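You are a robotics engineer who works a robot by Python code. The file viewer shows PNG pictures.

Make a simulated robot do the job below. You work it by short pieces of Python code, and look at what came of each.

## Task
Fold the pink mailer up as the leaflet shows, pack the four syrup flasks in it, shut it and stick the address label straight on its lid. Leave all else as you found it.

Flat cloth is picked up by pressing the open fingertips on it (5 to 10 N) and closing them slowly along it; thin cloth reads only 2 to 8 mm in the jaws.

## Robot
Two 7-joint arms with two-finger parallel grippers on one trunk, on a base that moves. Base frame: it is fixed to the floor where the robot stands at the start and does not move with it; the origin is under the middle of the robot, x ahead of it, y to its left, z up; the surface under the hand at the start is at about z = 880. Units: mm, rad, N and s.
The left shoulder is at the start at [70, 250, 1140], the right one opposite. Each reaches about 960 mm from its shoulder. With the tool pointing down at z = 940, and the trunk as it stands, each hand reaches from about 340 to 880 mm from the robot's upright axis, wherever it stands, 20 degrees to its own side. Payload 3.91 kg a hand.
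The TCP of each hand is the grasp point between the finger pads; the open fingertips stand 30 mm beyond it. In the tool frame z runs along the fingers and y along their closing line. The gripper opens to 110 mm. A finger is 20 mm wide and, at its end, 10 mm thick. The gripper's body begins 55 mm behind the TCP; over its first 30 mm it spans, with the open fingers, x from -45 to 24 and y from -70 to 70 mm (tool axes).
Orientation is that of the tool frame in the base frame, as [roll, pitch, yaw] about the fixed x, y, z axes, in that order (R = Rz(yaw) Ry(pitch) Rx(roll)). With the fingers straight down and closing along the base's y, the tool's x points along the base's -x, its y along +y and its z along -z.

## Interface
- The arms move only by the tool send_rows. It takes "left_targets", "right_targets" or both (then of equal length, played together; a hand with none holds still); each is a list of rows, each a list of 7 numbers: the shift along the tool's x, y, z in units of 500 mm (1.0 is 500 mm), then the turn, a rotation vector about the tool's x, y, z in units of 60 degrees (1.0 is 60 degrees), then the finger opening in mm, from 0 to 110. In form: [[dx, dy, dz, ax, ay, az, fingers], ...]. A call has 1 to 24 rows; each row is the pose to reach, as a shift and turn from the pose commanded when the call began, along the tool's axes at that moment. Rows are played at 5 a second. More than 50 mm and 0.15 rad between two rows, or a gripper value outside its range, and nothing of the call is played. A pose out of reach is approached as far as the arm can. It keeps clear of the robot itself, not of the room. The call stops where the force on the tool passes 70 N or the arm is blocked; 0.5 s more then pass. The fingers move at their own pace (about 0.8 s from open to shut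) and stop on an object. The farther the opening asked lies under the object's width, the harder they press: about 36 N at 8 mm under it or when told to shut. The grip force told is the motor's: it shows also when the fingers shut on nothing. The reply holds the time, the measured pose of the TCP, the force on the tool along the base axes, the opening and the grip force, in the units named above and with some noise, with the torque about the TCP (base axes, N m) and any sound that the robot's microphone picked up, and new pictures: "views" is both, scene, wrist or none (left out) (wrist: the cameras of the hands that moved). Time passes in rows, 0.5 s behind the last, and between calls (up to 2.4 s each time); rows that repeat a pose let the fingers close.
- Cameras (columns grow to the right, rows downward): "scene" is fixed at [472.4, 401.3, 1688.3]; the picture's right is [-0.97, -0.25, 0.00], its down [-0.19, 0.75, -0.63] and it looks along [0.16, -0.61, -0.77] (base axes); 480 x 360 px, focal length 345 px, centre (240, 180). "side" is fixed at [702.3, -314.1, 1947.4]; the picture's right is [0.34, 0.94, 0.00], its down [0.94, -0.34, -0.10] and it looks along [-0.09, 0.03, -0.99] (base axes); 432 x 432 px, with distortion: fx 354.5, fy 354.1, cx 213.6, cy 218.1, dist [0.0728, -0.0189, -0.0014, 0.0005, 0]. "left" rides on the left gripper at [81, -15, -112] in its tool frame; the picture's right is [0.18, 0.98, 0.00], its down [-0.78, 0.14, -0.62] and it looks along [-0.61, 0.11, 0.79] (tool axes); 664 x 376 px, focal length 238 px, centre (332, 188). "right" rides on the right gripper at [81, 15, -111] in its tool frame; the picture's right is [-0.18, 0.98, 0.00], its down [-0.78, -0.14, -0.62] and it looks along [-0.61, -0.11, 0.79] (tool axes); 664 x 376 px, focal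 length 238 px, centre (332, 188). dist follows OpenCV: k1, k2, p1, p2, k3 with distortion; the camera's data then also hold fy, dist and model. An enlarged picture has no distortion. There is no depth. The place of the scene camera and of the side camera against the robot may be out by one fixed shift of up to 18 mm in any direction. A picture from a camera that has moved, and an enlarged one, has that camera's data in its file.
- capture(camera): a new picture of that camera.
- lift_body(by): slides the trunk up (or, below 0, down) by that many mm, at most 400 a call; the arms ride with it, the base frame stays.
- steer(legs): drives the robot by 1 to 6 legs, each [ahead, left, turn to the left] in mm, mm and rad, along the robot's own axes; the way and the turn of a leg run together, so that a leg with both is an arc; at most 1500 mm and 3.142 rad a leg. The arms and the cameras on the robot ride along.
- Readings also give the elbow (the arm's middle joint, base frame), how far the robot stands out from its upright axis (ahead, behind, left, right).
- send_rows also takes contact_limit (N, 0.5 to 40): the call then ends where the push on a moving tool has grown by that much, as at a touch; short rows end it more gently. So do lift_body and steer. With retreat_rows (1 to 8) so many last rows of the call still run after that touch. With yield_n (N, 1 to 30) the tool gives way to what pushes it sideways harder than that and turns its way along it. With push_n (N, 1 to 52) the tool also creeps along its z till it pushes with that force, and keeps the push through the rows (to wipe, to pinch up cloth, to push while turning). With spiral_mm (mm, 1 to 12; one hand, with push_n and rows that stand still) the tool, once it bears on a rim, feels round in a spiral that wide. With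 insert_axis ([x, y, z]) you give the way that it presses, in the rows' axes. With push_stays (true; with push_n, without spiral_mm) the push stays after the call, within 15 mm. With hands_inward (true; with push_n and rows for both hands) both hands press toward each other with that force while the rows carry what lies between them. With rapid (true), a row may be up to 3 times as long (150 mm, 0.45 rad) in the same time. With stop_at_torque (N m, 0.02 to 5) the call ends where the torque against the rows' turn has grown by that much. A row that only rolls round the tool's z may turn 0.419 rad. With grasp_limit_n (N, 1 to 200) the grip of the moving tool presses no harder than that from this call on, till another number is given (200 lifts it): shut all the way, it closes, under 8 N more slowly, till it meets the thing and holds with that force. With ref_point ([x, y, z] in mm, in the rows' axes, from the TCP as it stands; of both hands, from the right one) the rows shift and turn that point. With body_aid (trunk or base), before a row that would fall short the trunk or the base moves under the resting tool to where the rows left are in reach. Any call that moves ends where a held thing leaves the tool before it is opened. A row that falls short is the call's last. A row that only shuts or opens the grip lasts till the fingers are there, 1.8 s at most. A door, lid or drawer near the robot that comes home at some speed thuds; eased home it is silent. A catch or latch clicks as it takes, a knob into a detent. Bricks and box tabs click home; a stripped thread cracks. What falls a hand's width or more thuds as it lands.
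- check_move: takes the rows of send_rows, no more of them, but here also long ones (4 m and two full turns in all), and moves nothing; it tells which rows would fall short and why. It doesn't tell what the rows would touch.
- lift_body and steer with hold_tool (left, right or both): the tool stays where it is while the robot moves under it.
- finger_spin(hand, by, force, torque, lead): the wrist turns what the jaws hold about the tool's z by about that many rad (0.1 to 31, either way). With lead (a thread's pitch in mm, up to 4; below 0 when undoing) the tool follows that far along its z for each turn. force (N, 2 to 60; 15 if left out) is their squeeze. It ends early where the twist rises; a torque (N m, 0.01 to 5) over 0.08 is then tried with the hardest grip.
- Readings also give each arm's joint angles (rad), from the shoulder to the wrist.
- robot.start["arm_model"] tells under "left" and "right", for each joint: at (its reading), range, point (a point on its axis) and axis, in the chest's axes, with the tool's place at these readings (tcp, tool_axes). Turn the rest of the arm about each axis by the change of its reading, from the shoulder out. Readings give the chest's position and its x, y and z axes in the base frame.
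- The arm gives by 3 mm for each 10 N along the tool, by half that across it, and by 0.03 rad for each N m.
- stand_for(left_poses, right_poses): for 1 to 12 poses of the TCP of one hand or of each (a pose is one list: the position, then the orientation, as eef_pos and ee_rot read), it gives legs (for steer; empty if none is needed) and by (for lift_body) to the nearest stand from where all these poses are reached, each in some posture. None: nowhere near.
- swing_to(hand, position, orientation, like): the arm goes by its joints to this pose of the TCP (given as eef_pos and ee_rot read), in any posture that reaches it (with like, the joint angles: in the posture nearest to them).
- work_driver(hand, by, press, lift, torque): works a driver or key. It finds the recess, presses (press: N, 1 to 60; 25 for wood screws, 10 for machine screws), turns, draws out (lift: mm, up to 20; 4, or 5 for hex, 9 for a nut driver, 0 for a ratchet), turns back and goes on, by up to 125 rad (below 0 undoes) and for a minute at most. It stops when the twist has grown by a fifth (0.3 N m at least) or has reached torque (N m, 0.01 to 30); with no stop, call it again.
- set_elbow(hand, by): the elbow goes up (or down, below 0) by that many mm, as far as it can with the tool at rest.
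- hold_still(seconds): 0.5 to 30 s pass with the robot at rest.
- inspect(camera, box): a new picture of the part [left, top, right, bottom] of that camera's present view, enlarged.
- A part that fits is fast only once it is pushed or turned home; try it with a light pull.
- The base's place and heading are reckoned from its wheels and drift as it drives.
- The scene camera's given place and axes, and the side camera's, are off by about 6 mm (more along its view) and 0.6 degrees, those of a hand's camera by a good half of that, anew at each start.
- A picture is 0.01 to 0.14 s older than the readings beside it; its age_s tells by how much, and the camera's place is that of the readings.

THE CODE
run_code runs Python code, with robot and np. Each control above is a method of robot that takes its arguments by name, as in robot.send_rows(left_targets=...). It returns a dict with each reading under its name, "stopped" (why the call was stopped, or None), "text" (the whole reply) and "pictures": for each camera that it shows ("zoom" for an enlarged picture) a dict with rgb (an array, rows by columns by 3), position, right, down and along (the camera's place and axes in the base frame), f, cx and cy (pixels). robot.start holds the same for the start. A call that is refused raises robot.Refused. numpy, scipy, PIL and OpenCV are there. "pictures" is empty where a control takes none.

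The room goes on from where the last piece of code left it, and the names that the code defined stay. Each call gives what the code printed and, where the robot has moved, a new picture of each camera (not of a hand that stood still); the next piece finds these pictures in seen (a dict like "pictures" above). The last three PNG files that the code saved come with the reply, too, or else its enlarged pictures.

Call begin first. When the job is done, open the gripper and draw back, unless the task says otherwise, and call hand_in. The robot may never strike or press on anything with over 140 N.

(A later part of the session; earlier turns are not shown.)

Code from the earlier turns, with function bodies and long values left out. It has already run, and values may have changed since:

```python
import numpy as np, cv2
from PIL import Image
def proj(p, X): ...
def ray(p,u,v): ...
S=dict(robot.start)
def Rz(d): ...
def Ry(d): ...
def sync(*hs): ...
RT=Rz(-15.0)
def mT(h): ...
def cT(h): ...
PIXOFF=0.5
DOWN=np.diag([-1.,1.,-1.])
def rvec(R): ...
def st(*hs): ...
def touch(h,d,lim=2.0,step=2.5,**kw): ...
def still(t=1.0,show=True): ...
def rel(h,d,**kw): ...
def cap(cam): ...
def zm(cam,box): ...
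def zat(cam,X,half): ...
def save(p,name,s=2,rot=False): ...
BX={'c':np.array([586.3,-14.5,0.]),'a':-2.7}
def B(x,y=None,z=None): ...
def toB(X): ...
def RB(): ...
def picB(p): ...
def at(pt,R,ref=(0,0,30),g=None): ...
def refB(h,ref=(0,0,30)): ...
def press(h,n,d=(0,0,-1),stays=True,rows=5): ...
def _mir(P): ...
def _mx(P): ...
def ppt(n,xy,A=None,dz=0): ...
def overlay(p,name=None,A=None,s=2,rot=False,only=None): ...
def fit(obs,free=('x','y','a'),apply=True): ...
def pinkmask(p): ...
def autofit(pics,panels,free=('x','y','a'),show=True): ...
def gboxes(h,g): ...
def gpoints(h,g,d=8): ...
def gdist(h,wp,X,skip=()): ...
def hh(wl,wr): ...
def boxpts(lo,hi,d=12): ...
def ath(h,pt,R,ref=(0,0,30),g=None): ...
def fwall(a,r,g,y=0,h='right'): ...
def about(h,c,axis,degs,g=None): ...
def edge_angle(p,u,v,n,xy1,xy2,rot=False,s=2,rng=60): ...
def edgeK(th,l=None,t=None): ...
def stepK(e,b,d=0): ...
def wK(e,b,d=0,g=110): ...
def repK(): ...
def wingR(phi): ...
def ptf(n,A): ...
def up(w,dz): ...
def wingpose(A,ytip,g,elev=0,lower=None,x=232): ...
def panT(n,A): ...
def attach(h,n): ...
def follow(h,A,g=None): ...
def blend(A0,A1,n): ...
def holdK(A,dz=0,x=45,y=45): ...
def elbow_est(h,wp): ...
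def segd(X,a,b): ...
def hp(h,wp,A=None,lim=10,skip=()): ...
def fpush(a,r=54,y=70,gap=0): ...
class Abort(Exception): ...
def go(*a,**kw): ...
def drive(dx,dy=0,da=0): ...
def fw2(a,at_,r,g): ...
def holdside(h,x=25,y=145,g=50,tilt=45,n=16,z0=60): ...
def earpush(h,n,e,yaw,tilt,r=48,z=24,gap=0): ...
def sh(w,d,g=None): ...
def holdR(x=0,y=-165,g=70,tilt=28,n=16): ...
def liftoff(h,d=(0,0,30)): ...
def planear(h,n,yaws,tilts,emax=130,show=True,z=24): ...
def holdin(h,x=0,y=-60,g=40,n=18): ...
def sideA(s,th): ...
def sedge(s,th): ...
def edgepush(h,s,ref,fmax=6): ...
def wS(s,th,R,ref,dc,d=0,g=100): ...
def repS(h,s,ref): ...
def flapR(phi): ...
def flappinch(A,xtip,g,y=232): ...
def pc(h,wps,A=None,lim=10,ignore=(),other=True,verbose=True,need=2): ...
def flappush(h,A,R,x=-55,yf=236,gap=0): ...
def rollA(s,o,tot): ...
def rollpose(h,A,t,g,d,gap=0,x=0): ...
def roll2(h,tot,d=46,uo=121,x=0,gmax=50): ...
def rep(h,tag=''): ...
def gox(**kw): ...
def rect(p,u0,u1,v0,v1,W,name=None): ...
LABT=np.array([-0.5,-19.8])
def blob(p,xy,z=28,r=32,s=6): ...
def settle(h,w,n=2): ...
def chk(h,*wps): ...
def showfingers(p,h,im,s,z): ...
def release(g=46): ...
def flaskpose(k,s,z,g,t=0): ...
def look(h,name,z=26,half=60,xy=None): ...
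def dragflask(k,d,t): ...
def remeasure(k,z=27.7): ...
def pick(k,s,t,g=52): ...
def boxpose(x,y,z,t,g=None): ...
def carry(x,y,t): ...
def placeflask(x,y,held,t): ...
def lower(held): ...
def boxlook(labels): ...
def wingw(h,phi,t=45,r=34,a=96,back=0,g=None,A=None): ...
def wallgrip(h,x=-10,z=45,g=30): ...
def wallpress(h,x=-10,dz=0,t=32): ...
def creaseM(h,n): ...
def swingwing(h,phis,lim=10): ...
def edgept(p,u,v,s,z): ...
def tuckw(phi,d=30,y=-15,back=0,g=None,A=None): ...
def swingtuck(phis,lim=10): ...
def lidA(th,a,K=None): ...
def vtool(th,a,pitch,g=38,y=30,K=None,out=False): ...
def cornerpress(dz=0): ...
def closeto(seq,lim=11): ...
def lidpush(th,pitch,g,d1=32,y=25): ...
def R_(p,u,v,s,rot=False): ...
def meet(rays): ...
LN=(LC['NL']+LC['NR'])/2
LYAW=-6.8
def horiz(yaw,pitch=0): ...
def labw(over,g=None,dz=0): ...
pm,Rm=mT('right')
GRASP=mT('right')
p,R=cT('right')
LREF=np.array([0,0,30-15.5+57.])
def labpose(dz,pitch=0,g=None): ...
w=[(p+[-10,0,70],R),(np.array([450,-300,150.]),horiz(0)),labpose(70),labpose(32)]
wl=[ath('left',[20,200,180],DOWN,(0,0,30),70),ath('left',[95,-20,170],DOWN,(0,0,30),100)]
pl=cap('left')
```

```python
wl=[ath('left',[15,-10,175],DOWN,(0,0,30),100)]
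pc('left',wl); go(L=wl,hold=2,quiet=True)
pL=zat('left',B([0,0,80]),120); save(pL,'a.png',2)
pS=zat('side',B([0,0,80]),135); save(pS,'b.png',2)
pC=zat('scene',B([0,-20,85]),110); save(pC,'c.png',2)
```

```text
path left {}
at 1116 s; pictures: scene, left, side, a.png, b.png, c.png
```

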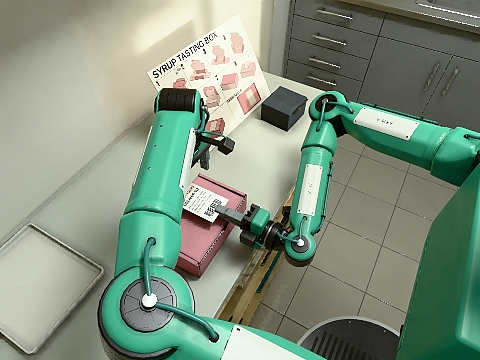

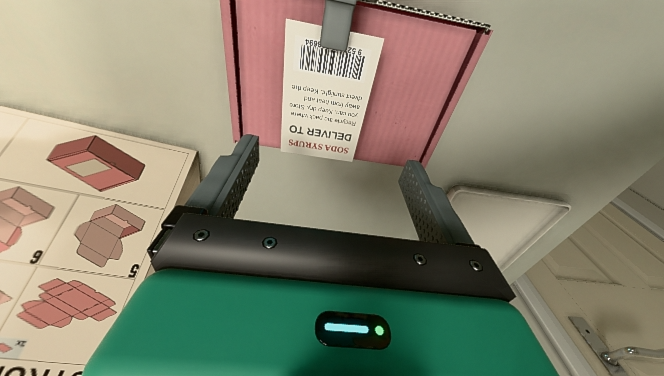

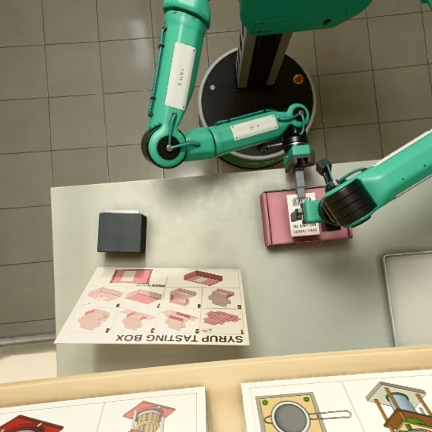

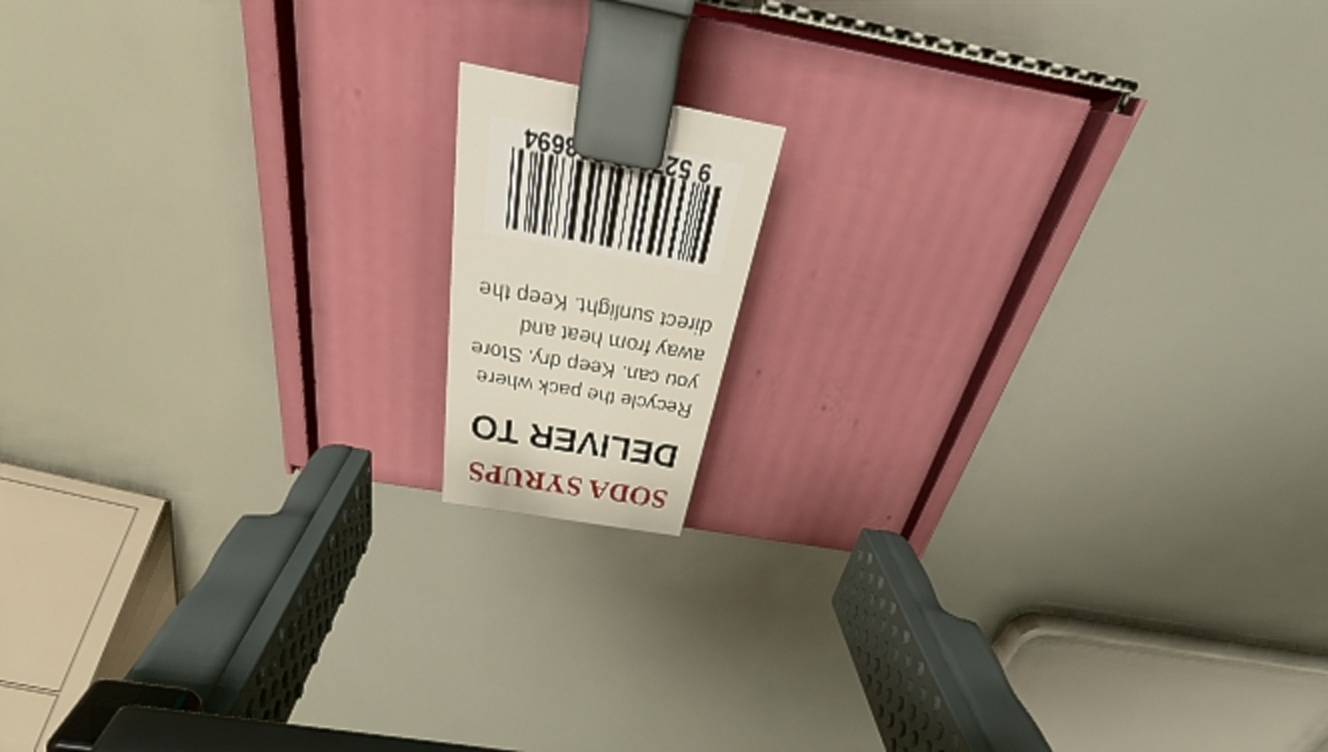

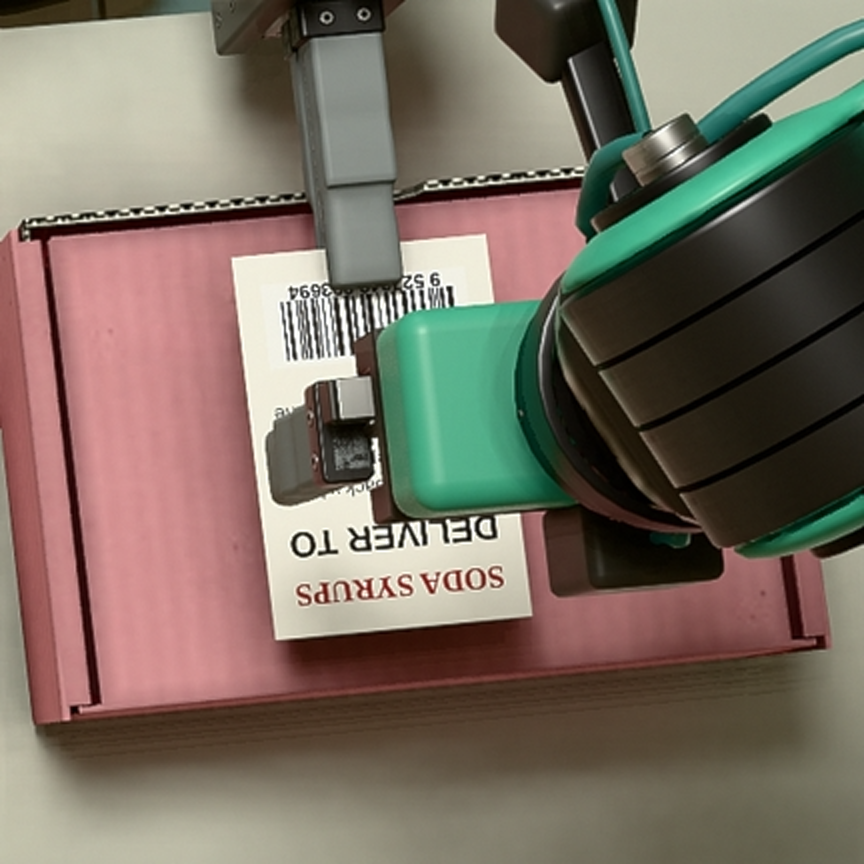

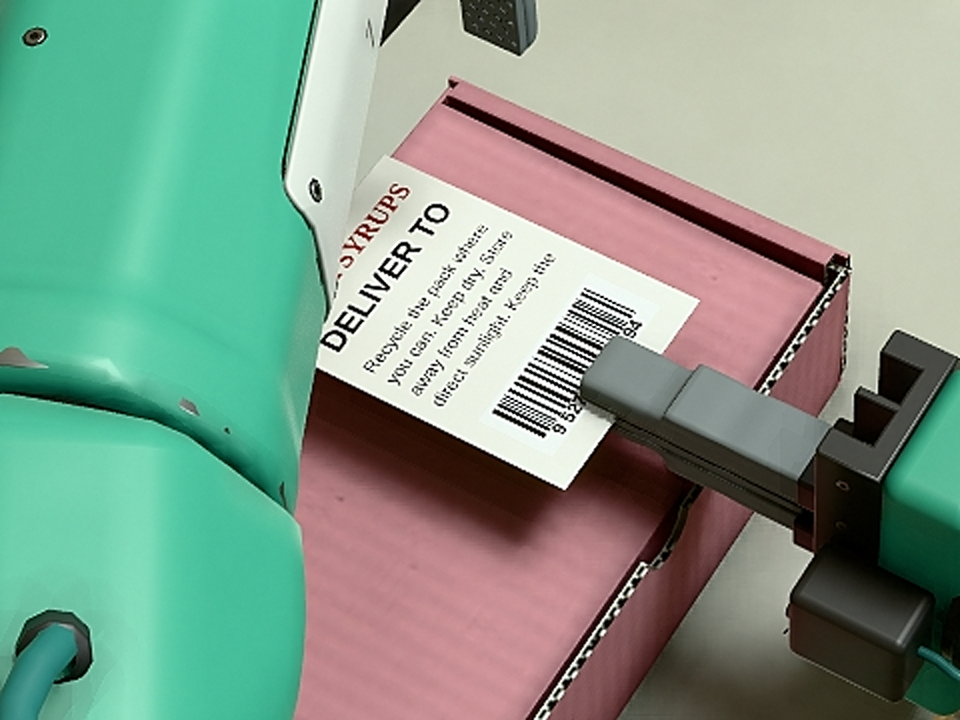

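```python
def onZ(p,u,v,z,s=2):
    o,d=ray(p,u/s,v/s); return toB(o+d*(z-o[2])/d[2])
def labinfo(p,pts,z=None,s=2):
    if z is None:
        f=lambda z:(lambda C:(np.linalg.norm(C[0]-C[1])+np.linalg.norm(C[2]-C[3])+np.linalg.norm(C[1]-C[2])+np.linalg.norm(C[0]-C[3]))/(2*76.2+2*114.3))([onZ(p,*q,z,s) for q in pts])
        a,b=f(70),f(110); z=70+40*(1-a)/(b-a)
    C=np.array([onZ(p,*q,z,s) for q in pts]); d=C[2]+C[3]-C[0]-C[1]; e=C[1]+C[2]-C[0]-C[3]
    print('label z',round(z,1),'centre',C.mean(0)[:2].round(1),'yaw long',round(np.degrees(np.arctan2(d[1],d[0])),2),'yaw short',round(np.degrees(np.arctan2(-e[0],e[1])),2)); return C
a=[(460,62),(786,127),(680,535),(442,501)]; b=[(232,257),(486,234),(532,616),(275,640)]
labinfo(pL,a); labinfo(pL,a,104); labinfo(pS,b); labinfo(pS,b,104)
for q,r in zip(a,b): print(toB(meet([R_(pL,*q,2),R_(pS,*r,2)])[0]).round(1))
print('left cam box',[onZ(pL,*q,70.5)[:2].round(1) for q in[(1146,100),(921,555),(242,0),(286,467),(372,482),(855,551),(770,5),(1135,86)]])
print('side cam box',[onZ(pS,*q,z)[:2].round(1) for q,z in[((48,239),66),((101,705),71),((792,637),71),((67,716),70.5),((830,647),70.5),((30,226),70),((575,177),70)]])
```

```text
label z 101.7 centre [  3.  -21.8] yaw long 0.27 yaw short 0.46
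label z 104 centre [  2.2 -21.8] yaw long 0.27 yaw short 0.46
label z 103.9 centre [  1.9 -22.2] yaw long 0.09 yaw short 0.13
label z 104 centre [  1.9 -22.3] yaw long 0.09 yaw short 0.13
[-54.6 -60.1 104.6]
[-54.8  14.9 107.2]
[ 59.   16.3 103. ]
[ 59.4 -59.8 103.1]
left cam box [array([-74.3, 114.5]), array([ 71.4, 114.8]), array([ -54.7, -118.7]), array([  74.8, -118.3]), array([ 75.6, -88.9]), array([74. , 89.6]), array([-76.3,  10.7]), array([-76.6, 109.8])]
side cam box [array([ -71.5, -108.3]), array([  73.3, -107.9]), array([ 71.5, 103.6]), array([  75.7, -118.4]), array([ 75.6, 114.9]), array([ -75.4, -114. ]), array([-75.5,  55.1])]
at 1116 s; pictures: none, as the robot has not moved
```

```python
pm,Rm=mT('right')
LC_W=B([2.0,-22.0,104.3]); LFAR_W=B([59.2,-21.8,103.0])
LREF=Rm.T@(LC_W-pm); LFAR=Rm.T@(LFAR_W-pm); print(LREF.round(1),LFAR.round(1))
RLAB0=Rm.copy()
BX['c']=B([-0.2,-1.85,0]); BX['c'][2]=0; BX['a']+=0.2
def farpose(dz,pitch,g=None):
    R=RB()@Ry(pitch)@RB().T@RLAB0
    return (B([LABT[0]+57.0,LABT[1],70.6+dz])-R@LFAR,R,g)
w=farpose(6,7.5); print(hp('right',(w[0],w[1],0),lim=20))
go(R=[farpose(25,7.5),w],step=6,astep=.05,hold=1,quiet=True,resync=0); print(settle('right',w,3)); st('right')
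print('rot err deg',np.degrees(rvec(mT('right')[1]@w[1].T)).round(2))
wl=[ath('left',[40,-20,130],DOWN,(0,0,30),36),ath('left',[40,-20,100],DOWN,(0,0,30),36)]
pc('left',wl); go(L=wl,hold=2,quiet=True); settle('left',wl[-1])
pL=zat('left',B([0,-20,75]),75); save(pL,'a.png',2)
save(zat('right',B([20,-20,75]),50),'b.png',1.6)
```

```text
[ 1.8 -1.7 72.9] [  1.7  -0.4 130.1]
{'F': (9.8, 'F+'), 'lid': (9.7, 'f+'), 'tuck': (9.7, 'F+')}
[ 0.2 -0.2 -0.5]
R p=[486.7 -31.8  92.8] z=[0.99, 0.0, -0.13] y=[-0.13, -0.0, -0.99] F=[0.1 0.7 1. ] M=[-0.03, -0.02, 0.03] w=0.0 gf=33.1 elb=[ 365.9 -386.6  202.8]
rot err deg [ 0.2  0.1 -0. ]
path left {}
at 1121 s; pictures: scene, right, left, side, a.png, b.png
```

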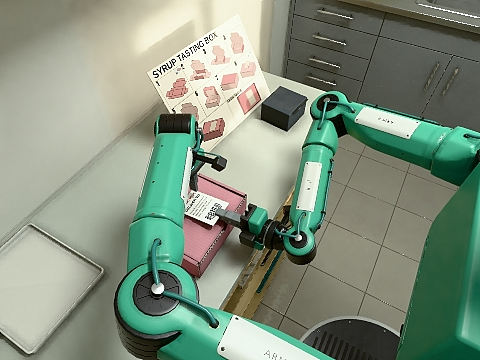

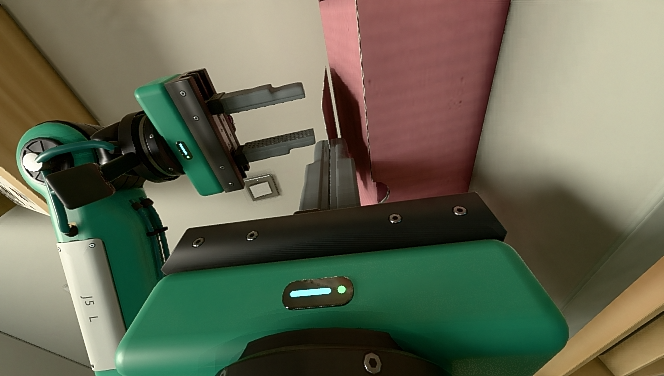

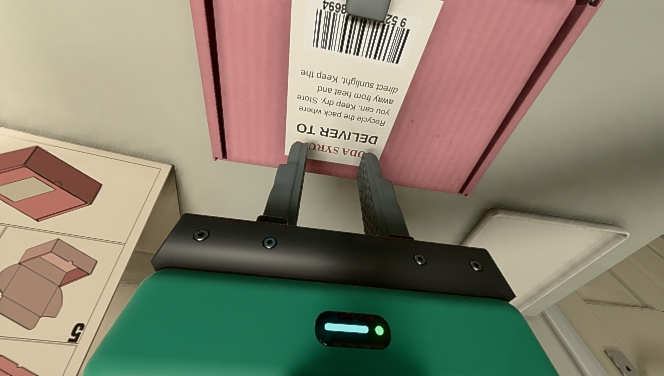

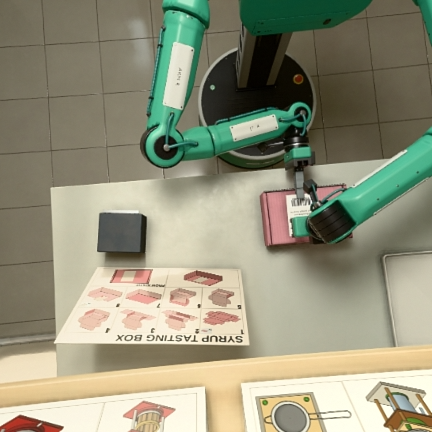

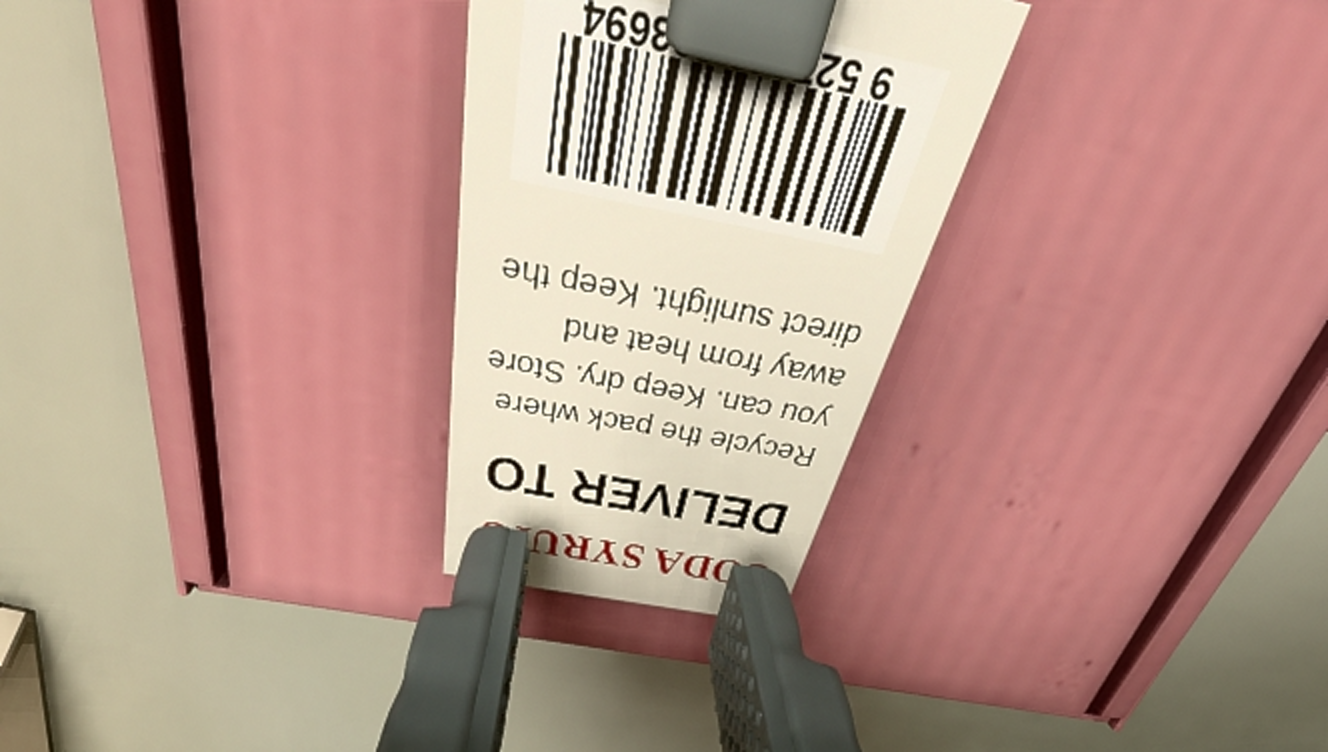

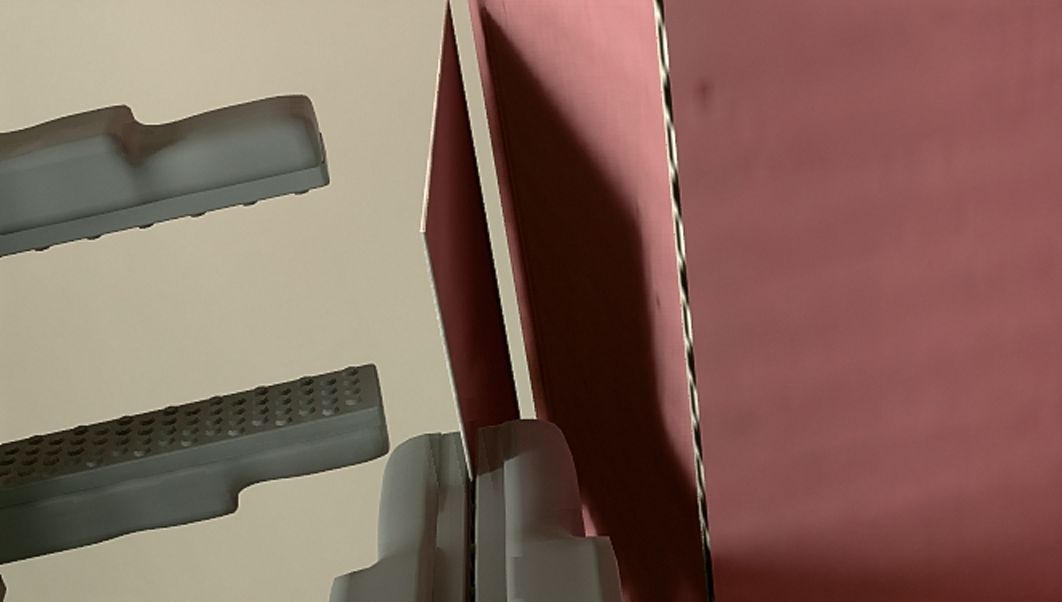

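```python
def onlab(p,u,v,zfar,deg=8.2,s=2):
    o,d=ray(p,u/s,v/s); n=RB()@np.array([np.sin(np.radians(deg)),0,np.cos(np.radians(deg))]); c=B([56.5,0,zfar])
    return toB(o+d*((c-o)@n)/(d@n))
for zf in(75,77):
    print(zf,[onlab(pL,*q,zf).round(1) for q in[(469,0),(444,573),(1030,4),(795,595),(527,590),(715,614)]])
print([onZ(pL,*q,70.5)[:2].round(1) for q in[(92,0),(178,592),(1328,435),(1119,728),(520,637),(1000,702)]])
```

```text
75 [array([-42. , -57.1,  89.2]), array([ 58.4, -56.8,  74.7]), array([-55.3,  18.7,  91.1]), array([49.5, 20.5, 76. ]), array([ 59.6, -38.4,  74.5]), array([58.3,  4.5, 74.7])]
77 [array([-42. , -56.8,  91.2]), array([ 57.1, -56.6,  76.9]), array([-55.1,  18. ,  93.1]), array([48.3, 19.8, 78.2]), array([ 58.3, -38.3,  76.7]), array([56.9,  4. , 76.9])]
[array([ -31.3, -116.8]), array([  76.8, -116.9]), array([ -3.1, 117.9]), array([ 76.3, 116.8]), array([ 75.3, -38.5]), array([73.7, 82.7])]
at 1121 s; pictures: none, as the robot has not moved
```

```python
p,R=cT('right'); go(R=(p+RB()@[-0.7,-0.6,-5.0],R),step=1.5,contact_limit=3,quiet=True,resync=0,hold=1); st('right')
save(zat('right',B([20,-20,75]),50),'a.png',1.6)
w=ath('left',[44.5,-20,82],DOWN,(0,0,30),36); go(L=w,quiet=True,hold=1,step=8); settle('left',w)
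touch('left',[0,0,-13],lim=2.5,step=1.5,quiet=True); rep('left')
press('left',5,rows=4); rep('left'); st('right')
save(zat('right',B([20,-20,75]),50),'b.png',1.6)
save(zat('scene',B([0,-20,75]),90),'c.png',2)
```

```text
R p=[486.1 -32.4  86.5] z=[0.99, 0.0, -0.13] y=[-0.13, 0.0, -0.99] F=[ 0.8 -0.6 -0.7] M=[0.0, -0.04, 0.02] w=0.0 gf=33.3 elb=[ 364.2 -386.7  200.7]
   > stopped in row 9 (left hand): the force on the tool changed by as much as was asked; the commanded pose now lies on the row's line, as far along as the tool got
 [ 44.9 -19.1  73.9] [ 0.4 -0.6  1.2] [0.1 0.4 0.9] w 36.2 gf []
L p=[603.9 -32.5 103.7] z=[-0.0, 0.0, -1.0] y=[-0.01, 1.0, 0.0] F=[ 0.3 -0.5  5.3] M=[-0.05, 0.04, 0.03] w=36.2 gf=0.1 elb=[396.6 276.3 338.1]
 [ 44.7 -19.2  73.7] [ 0.2 -0.6  5.3] [-0.2 -0.1 -0.8] w 36.2 gf []
R p=[485.5 -31.7  88.1] z=[0.99, 0.0, -0.13] y=[-0.13, 0.0, -0.99] F=[-0.2 -0.1 -0.8] M=[-0.0, -0.03, -0.02] w=0.0 gf=33.4 elb=[ 364.2 -386.7  200.7]
at 1128 s; pictures: scene, right, left, side, a.png, b.png, c.png
```

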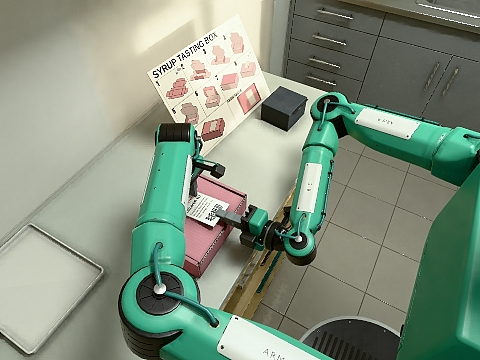

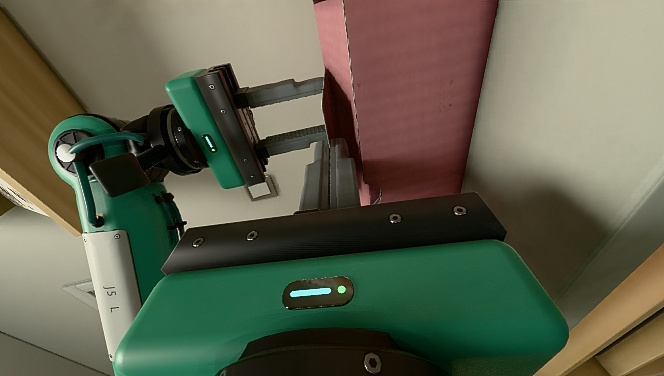

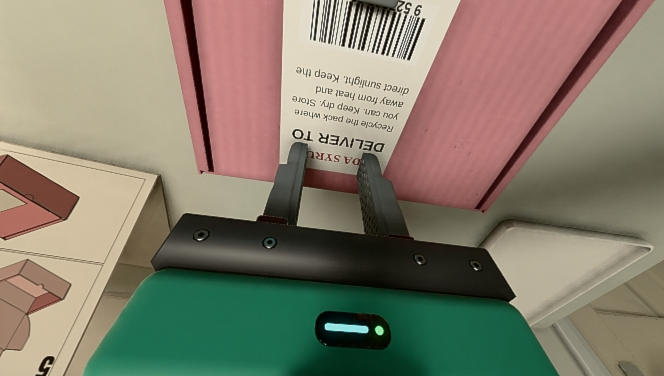

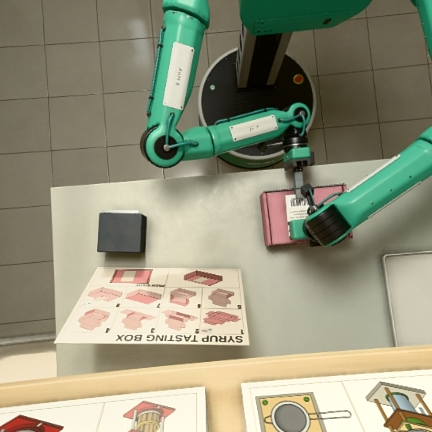

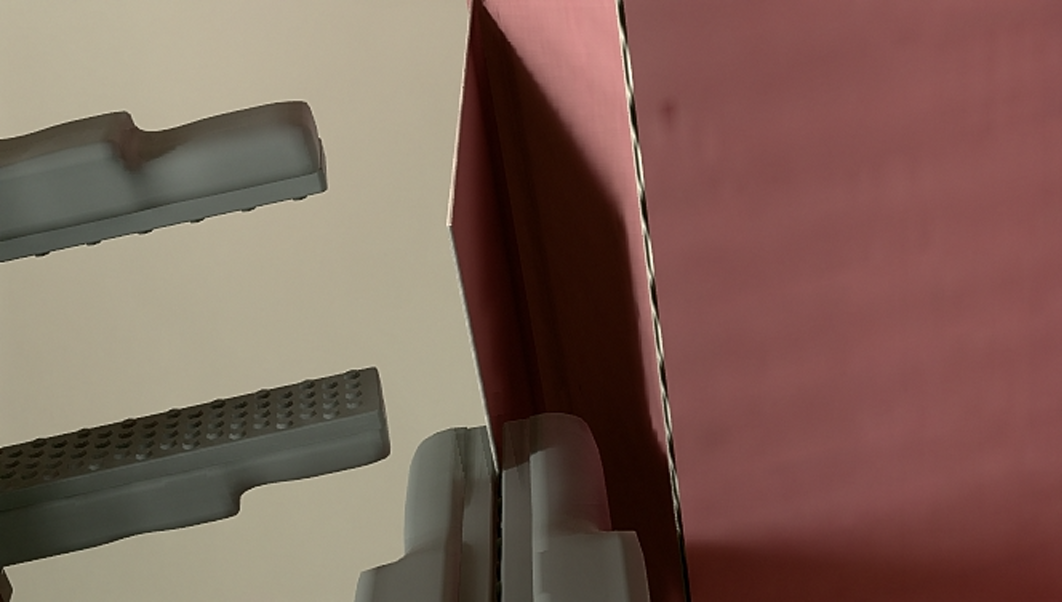

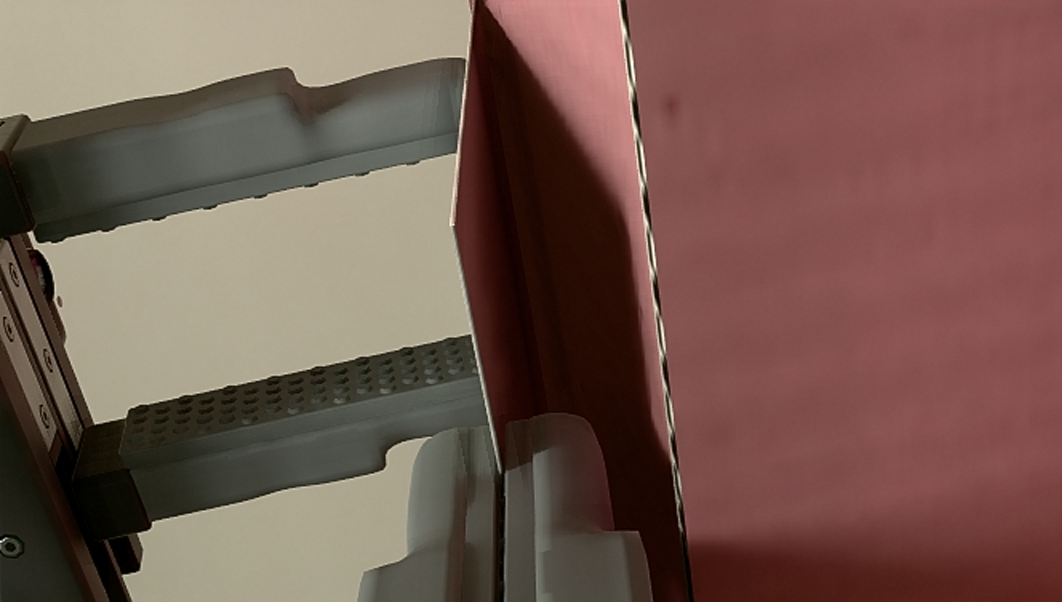

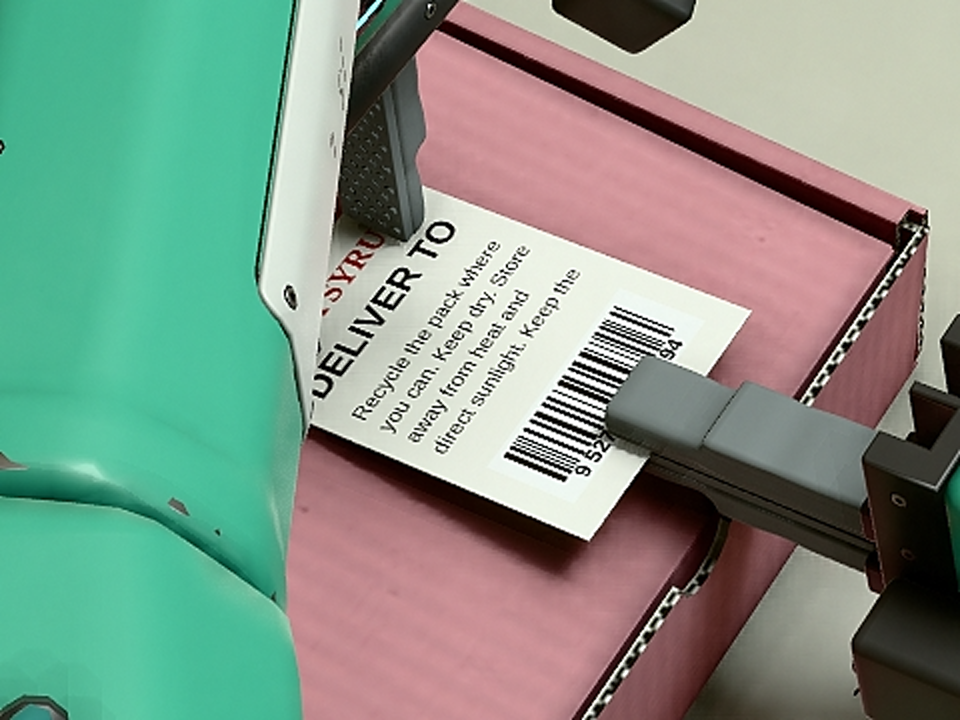

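```python
gox(R=(None,None,5),hold=3,quiet=True,resync=0); rep('right')
p,R=cT('right')
for k in range(1,5):
    gox(R=(p-R[:,2]*6*k,R),step=3,quiet=True,resync=0); rep('right',k)
    if np.linalg.norm(S['right_ft_force'])>6: raise Abort('force')
gox(R=(p-R[:,2]*70+[0,0,15],R),step=10,quiet=True,resync=0)
still(1.0)
save(zat('right',B([0,-20,72]),60),'b.png',1.6)
save(zat('scene',B([0,-20,75]),90),'c.png',2)
```

```text
[-42.8 -19.2  83.8] [-0.1 -0.4 -0.6] [-0.9 -0.2  3.6] w 4.1 gf [1.0, [0.17, -0.42, -0.21]]
1 [-49.9 -18.   85.9] [ 0.   0.7 -0.8] [1.3 0.3 4.6] w 4.1 gf [0.8, [0.17, -0.42, -0.21]]
2 [-55.6 -17.9  85.6] [-0.7  0.7  0.2] [0.7 0.  5. ] w 4.1 gf [0.3, [0.17, -0.42, -0.21]]
3 [-60.6 -17.7  86.1] [0.2 0.3 0.7] [ 0.5 -0.7  1.4] w 4.0 gf [0.1, [0.17, -0.42, -0.21]]
4 [-66.6 -17.4  87.3] [-0.8  0.6 -0.4] [-1.7 -1.2  4.2] w 4.0 gf [0.0, [0.17, -0.42, -0.21]]
   left p [606.3 -32.2 101.2] Fmean [-1.75, -0.85, 4.17]
   right p [417.8 -33.5 110.7] Fmean [-0.01, -0.24, -0.06]
at 1135 s; pictures: scene, right, side, b.png, c.png
```

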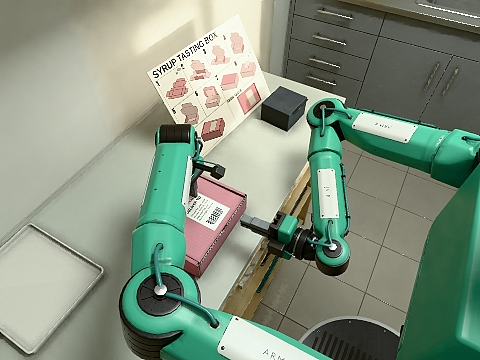

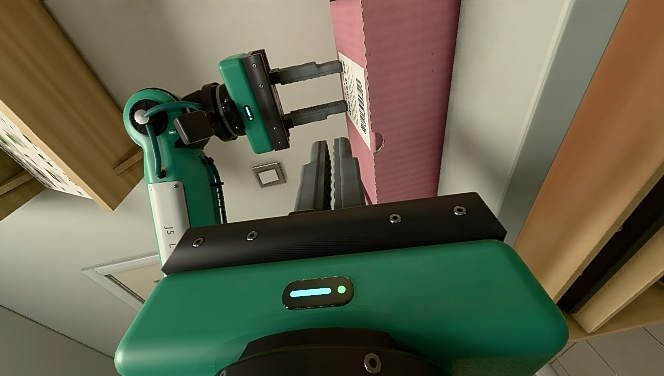

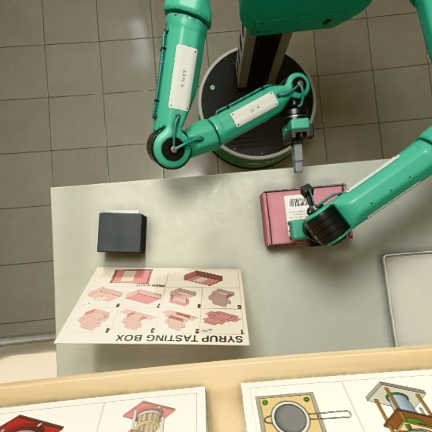

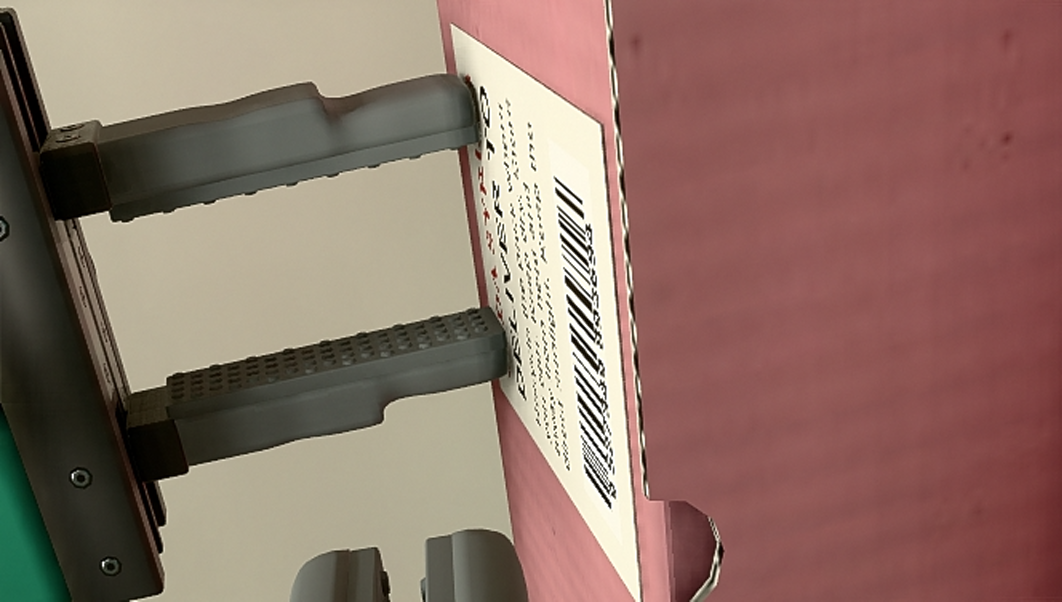

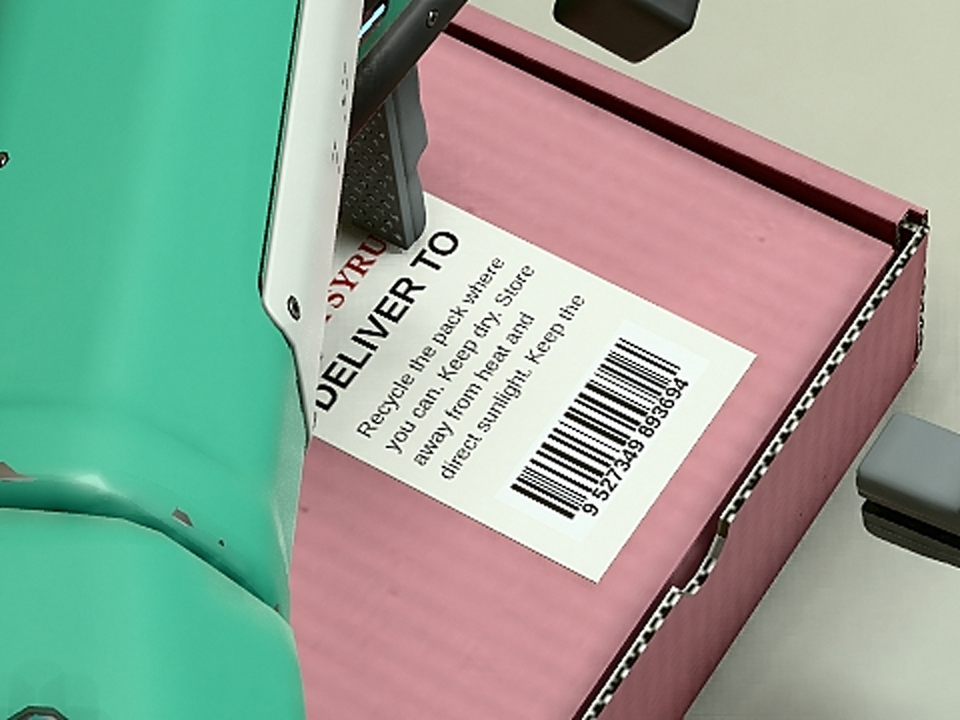

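```python
liftoff('left',(0,0,30))
p,R=cT('right'); go(R=[(p+[-10,-60,60],R),(np.array([420,-300,200.]),Ry(-45)@Rz(90)@DOWN,60)],quiet=True)
go(L=[ath('left',[20,-20,130],DOWN,(0,0,30),100),ath('left',[0,230,150],DOWN,(0,0,30),100)],quiet=True,hold=1)
def measure_label(cam='side',name='a.png'):
    p=zat(cam,B([0,0,70]),135); s=5
    X0,X1,Y0,Y1=-90,90,-130,130
    xs=X1-(np.arange((X1-X0)*s)+.5)/s; ys=Y1-(np.arange((Y1-Y0)*s)+.5)/s
    G=np.stack([np.repeat(xs[:,None],len(ys),1),np.repeat(ys[None],len(xs),0),np.repeat((68.6+xs*0.038)[:,None],len(ys),1)],-1)
    uv=(proj(p,B(G.reshape(-1,3)).reshape(G.shape))-PIXOFF).astype(np.float32)
    im=cv2.remap(np.ascontiguousarray(p['rgb']),uv[...,0],uv[...,1],cv2.INTER_CUBIC); Image.fromarray(im).save(name)
    g=im[...,1].astype(float); lum=im.astype(float).sum(2)
    def edge(img,along,c,r0,r1,sign):
        P=[]
        for t in np.arange(r0,r1,2.):
            if along=='x': i=int((X1-t)*s); seg=img[i-2:i+3,int((Y1-c-5)*s):int((Y1-c+5)*s)].mean(0); o=c+5
            else: j=int((Y1-t)*s); seg=img[int((X1-c-5)*s):int((X1-c+5)*s),j-2:j+3].mean(1); o=c+5
            d=np.diff(seg)*sign; k=d.argmax(); a,b=max(k-3,0),k+4; wv=np.clip(d[a:b],0,None)
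            P.append((t,o-((np.arange(a,a+len(wv))*wv).sum()/wv.sum()+1)/s))
        P=np.array(P); m,b=np.polyfit(P[:,0],P[:,1],1); return round(float(np.polyval((m,b),(r0+r1)/2)),1),round(float(np.degrees(m if along=='x' else -m)),2)
    print('label left',edge(g,'x',18,-50,50,1),'right',edge(g,'x',-58,-50,50,-1),'far',edge(g,'y',57,-52,12,1),'near',edge(g,'y',-57,-52,12,-1))
    print('lid left',edge(lum,'x',106,-60,60,1),'right',edge(lum,'x',-106,-60,60,-1),'front',edge(lum,'y',-72,25,95,-1),'back',edge(g,'y',76,-95,95,-1))
measure_label()
```

```text
> right hand out of reach, approached as far as the arm can: row 4 (row 4: joint 4 at its end (1 is at the shoulder); short by 4.0 mm and 0.017 rad)
   ! short right 184.2 0.569
L p=[605.1 -30.8 128.8] z=[-0.0, 0.0, -1.0] y=[-0.01, 1.0, 0.0] F=[ 0.5  0.7 -1.3] M=[-0.02, -0.01, 0.02] w=36.2 gf=0.0 elb=[397.6 275.7 350.7]
R p=[ 409.6 -117.9  174.2] z=[0.98, -0.0, -0.21] y=[-0.21, 0.0, -0.98] F=[-0.1  0.5  0.7] M=[-0.0, -0.02, -0.02] w=60.1 gf=0.1 elb=[ 335.9 -467.3  247.7]
Traceback (most recent call last):
  File "code162", line 2, in <module>
    p,R=cT('right'); go(R=[(p+[-10,-60,60],R),(np.array([420,-300,200.]),Ry(-45)@Rz(90)@DOWN,60)],quiet=True)
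                     ~~^^^^^^^^^^^^^^^^^^^^^^^^^^^^^^^^^^^^^^^^^^^^^^^^^^^^^^^^^^^^^^^^^^^^^^^^^^^^^^^^^^^^^^
  File "code60", line 7, in go
    st(); raise Abort(r['stopped'] or 'short or leant')
          ^^^^^^^^^^^^^^^^^^^^^^^^^^^^^^^^^^^^^^^^^^^^^
Abort: short or leant
at 1138 s; pictures: scene, right, left, side
```

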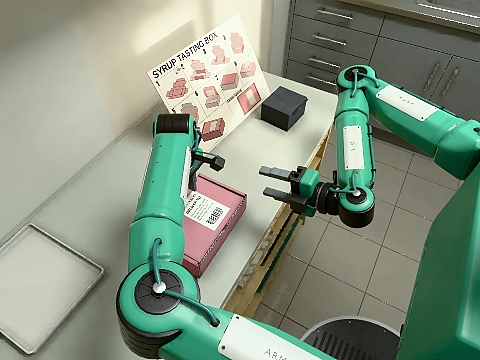

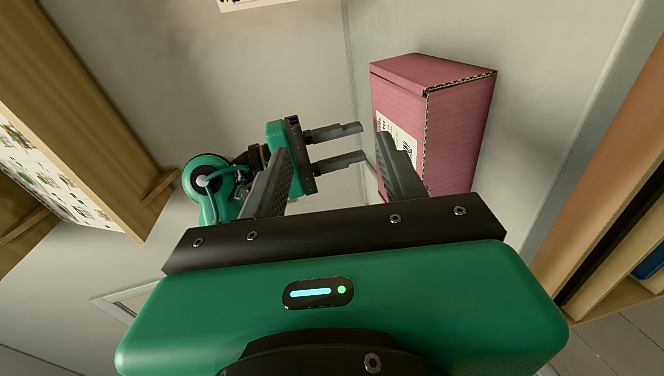

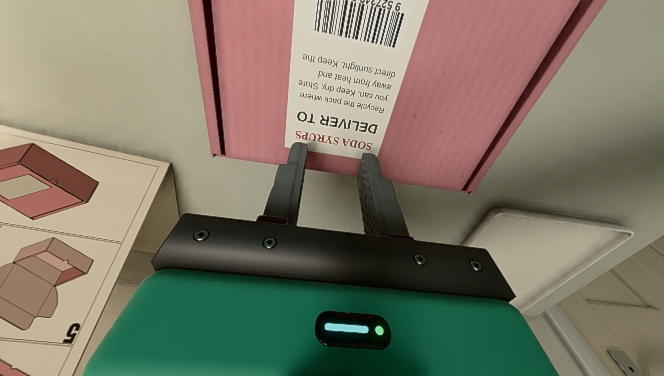

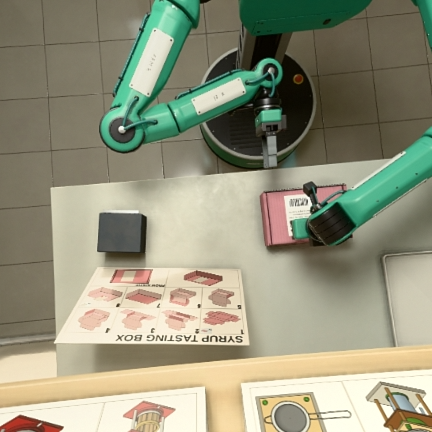

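```python
sync('right')
wr=[(np.array([460,-200,190.]),Ry(-55)@Rz(90)@DOWN,60),(np.array([450,-330,220.]),Ry(-20)@Rz(90)@DOWN,60)]
if chk('right',*wr): go(R=wr,quiet=True)
wl=[ath('left',[20,-20,130],DOWN,(0,0,30),100),ath('left',[0,230,150],DOWN,(0,0,30),100)]
if chk('left',*wl): go(L=wl,quiet=True,hold=1)
def measure_label(cam='side',name='a.png'):
    p=zat(cam,B([0,0,70]),135); s=5
    X0,X1,Y0,Y1=-90,90,-130,130
    xs=X1-(np.arange((X1-X0)*s)+.5)/s; ys=Y1-(np.arange((Y1-Y0)*s)+.5)/s
    G=np.stack([np.repeat(xs[:,None],len(ys),1),np.repeat(ys[None],len(xs),0),np.repeat((68.6+xs*0.038)[:,None],len(ys),1)],-1)
    uv=(proj(p,B(G.reshape(-1,3)).reshape(G.shape))-PIXOFF).astype(np.float32)
    im=cv2.remap(np.ascontiguousarray(p['rgb']),uv[...,0],uv[...,1],cv2.INTER_CUBIC); Image.fromarray(im).save(name)
    g=im[...,1].astype(float); lum=im.astype(float).sum(2)
    def edge(img,along,c,r0,r1,sign):
        P=[]
        for t in np.arange(r0,r1,2.):
            if along=='x': i=int((X1-t)*s); seg=img[i-2:i+3,int((Y1-c-5)*s):int((Y1-c+5)*s)].mean(0); o=c+5
            else: j=int((Y1-t)*s); seg=img[int((X1-c-5)*s):int((X1-c+5)*s),j-2:j+3].mean(1); o=c+5
            d=np.diff(seg)*sign; k=d.argmax(); a,b=max(k-3,0),k+4; wv=np.clip(d[a:b],0,None)+1e-6
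            P.append((t,o-((np.arange(a,a+len(wv))*wv).sum()/wv.sum()+1)/s))
        P=np.array(P); m,b=np.polyfit(P[:,0],P[:,1],1); return round(float(np.polyval((m,b),(r0+r1)/2)),1),round(float(np.degrees(m if along=='x' else -m)),2)
    print('label left',edge(g,'x',18,-50,50,1),'right',edge(g,'x',-58,-50,50,-1),'far',edge(g,'y',57,-52,12,1),'near',edge(g,'y',-57,-52,12,-1))
    print('lid left',edge(lum,'x',106,-60,60,1),'right',edge(lum,'x',-106,-60,60,-1),'front',edge(lum,'y',-72,25,95,-1),'back',edge(g,'y',76,-95,95,-1))
measure_label()
```

```text
every row is in reach
every row is in reach
label left (18.1, -0.12) right (-58.3, -0.09) far (56.2, -0.03) near (-58.4, -0.05)
lid left (105.1, -0.12) right (-106.1, 0.02) front (-74.8, -0.49) back (75.9, 0.09)
at 1143 s; pictures: scene, right, left, side, a.png
```

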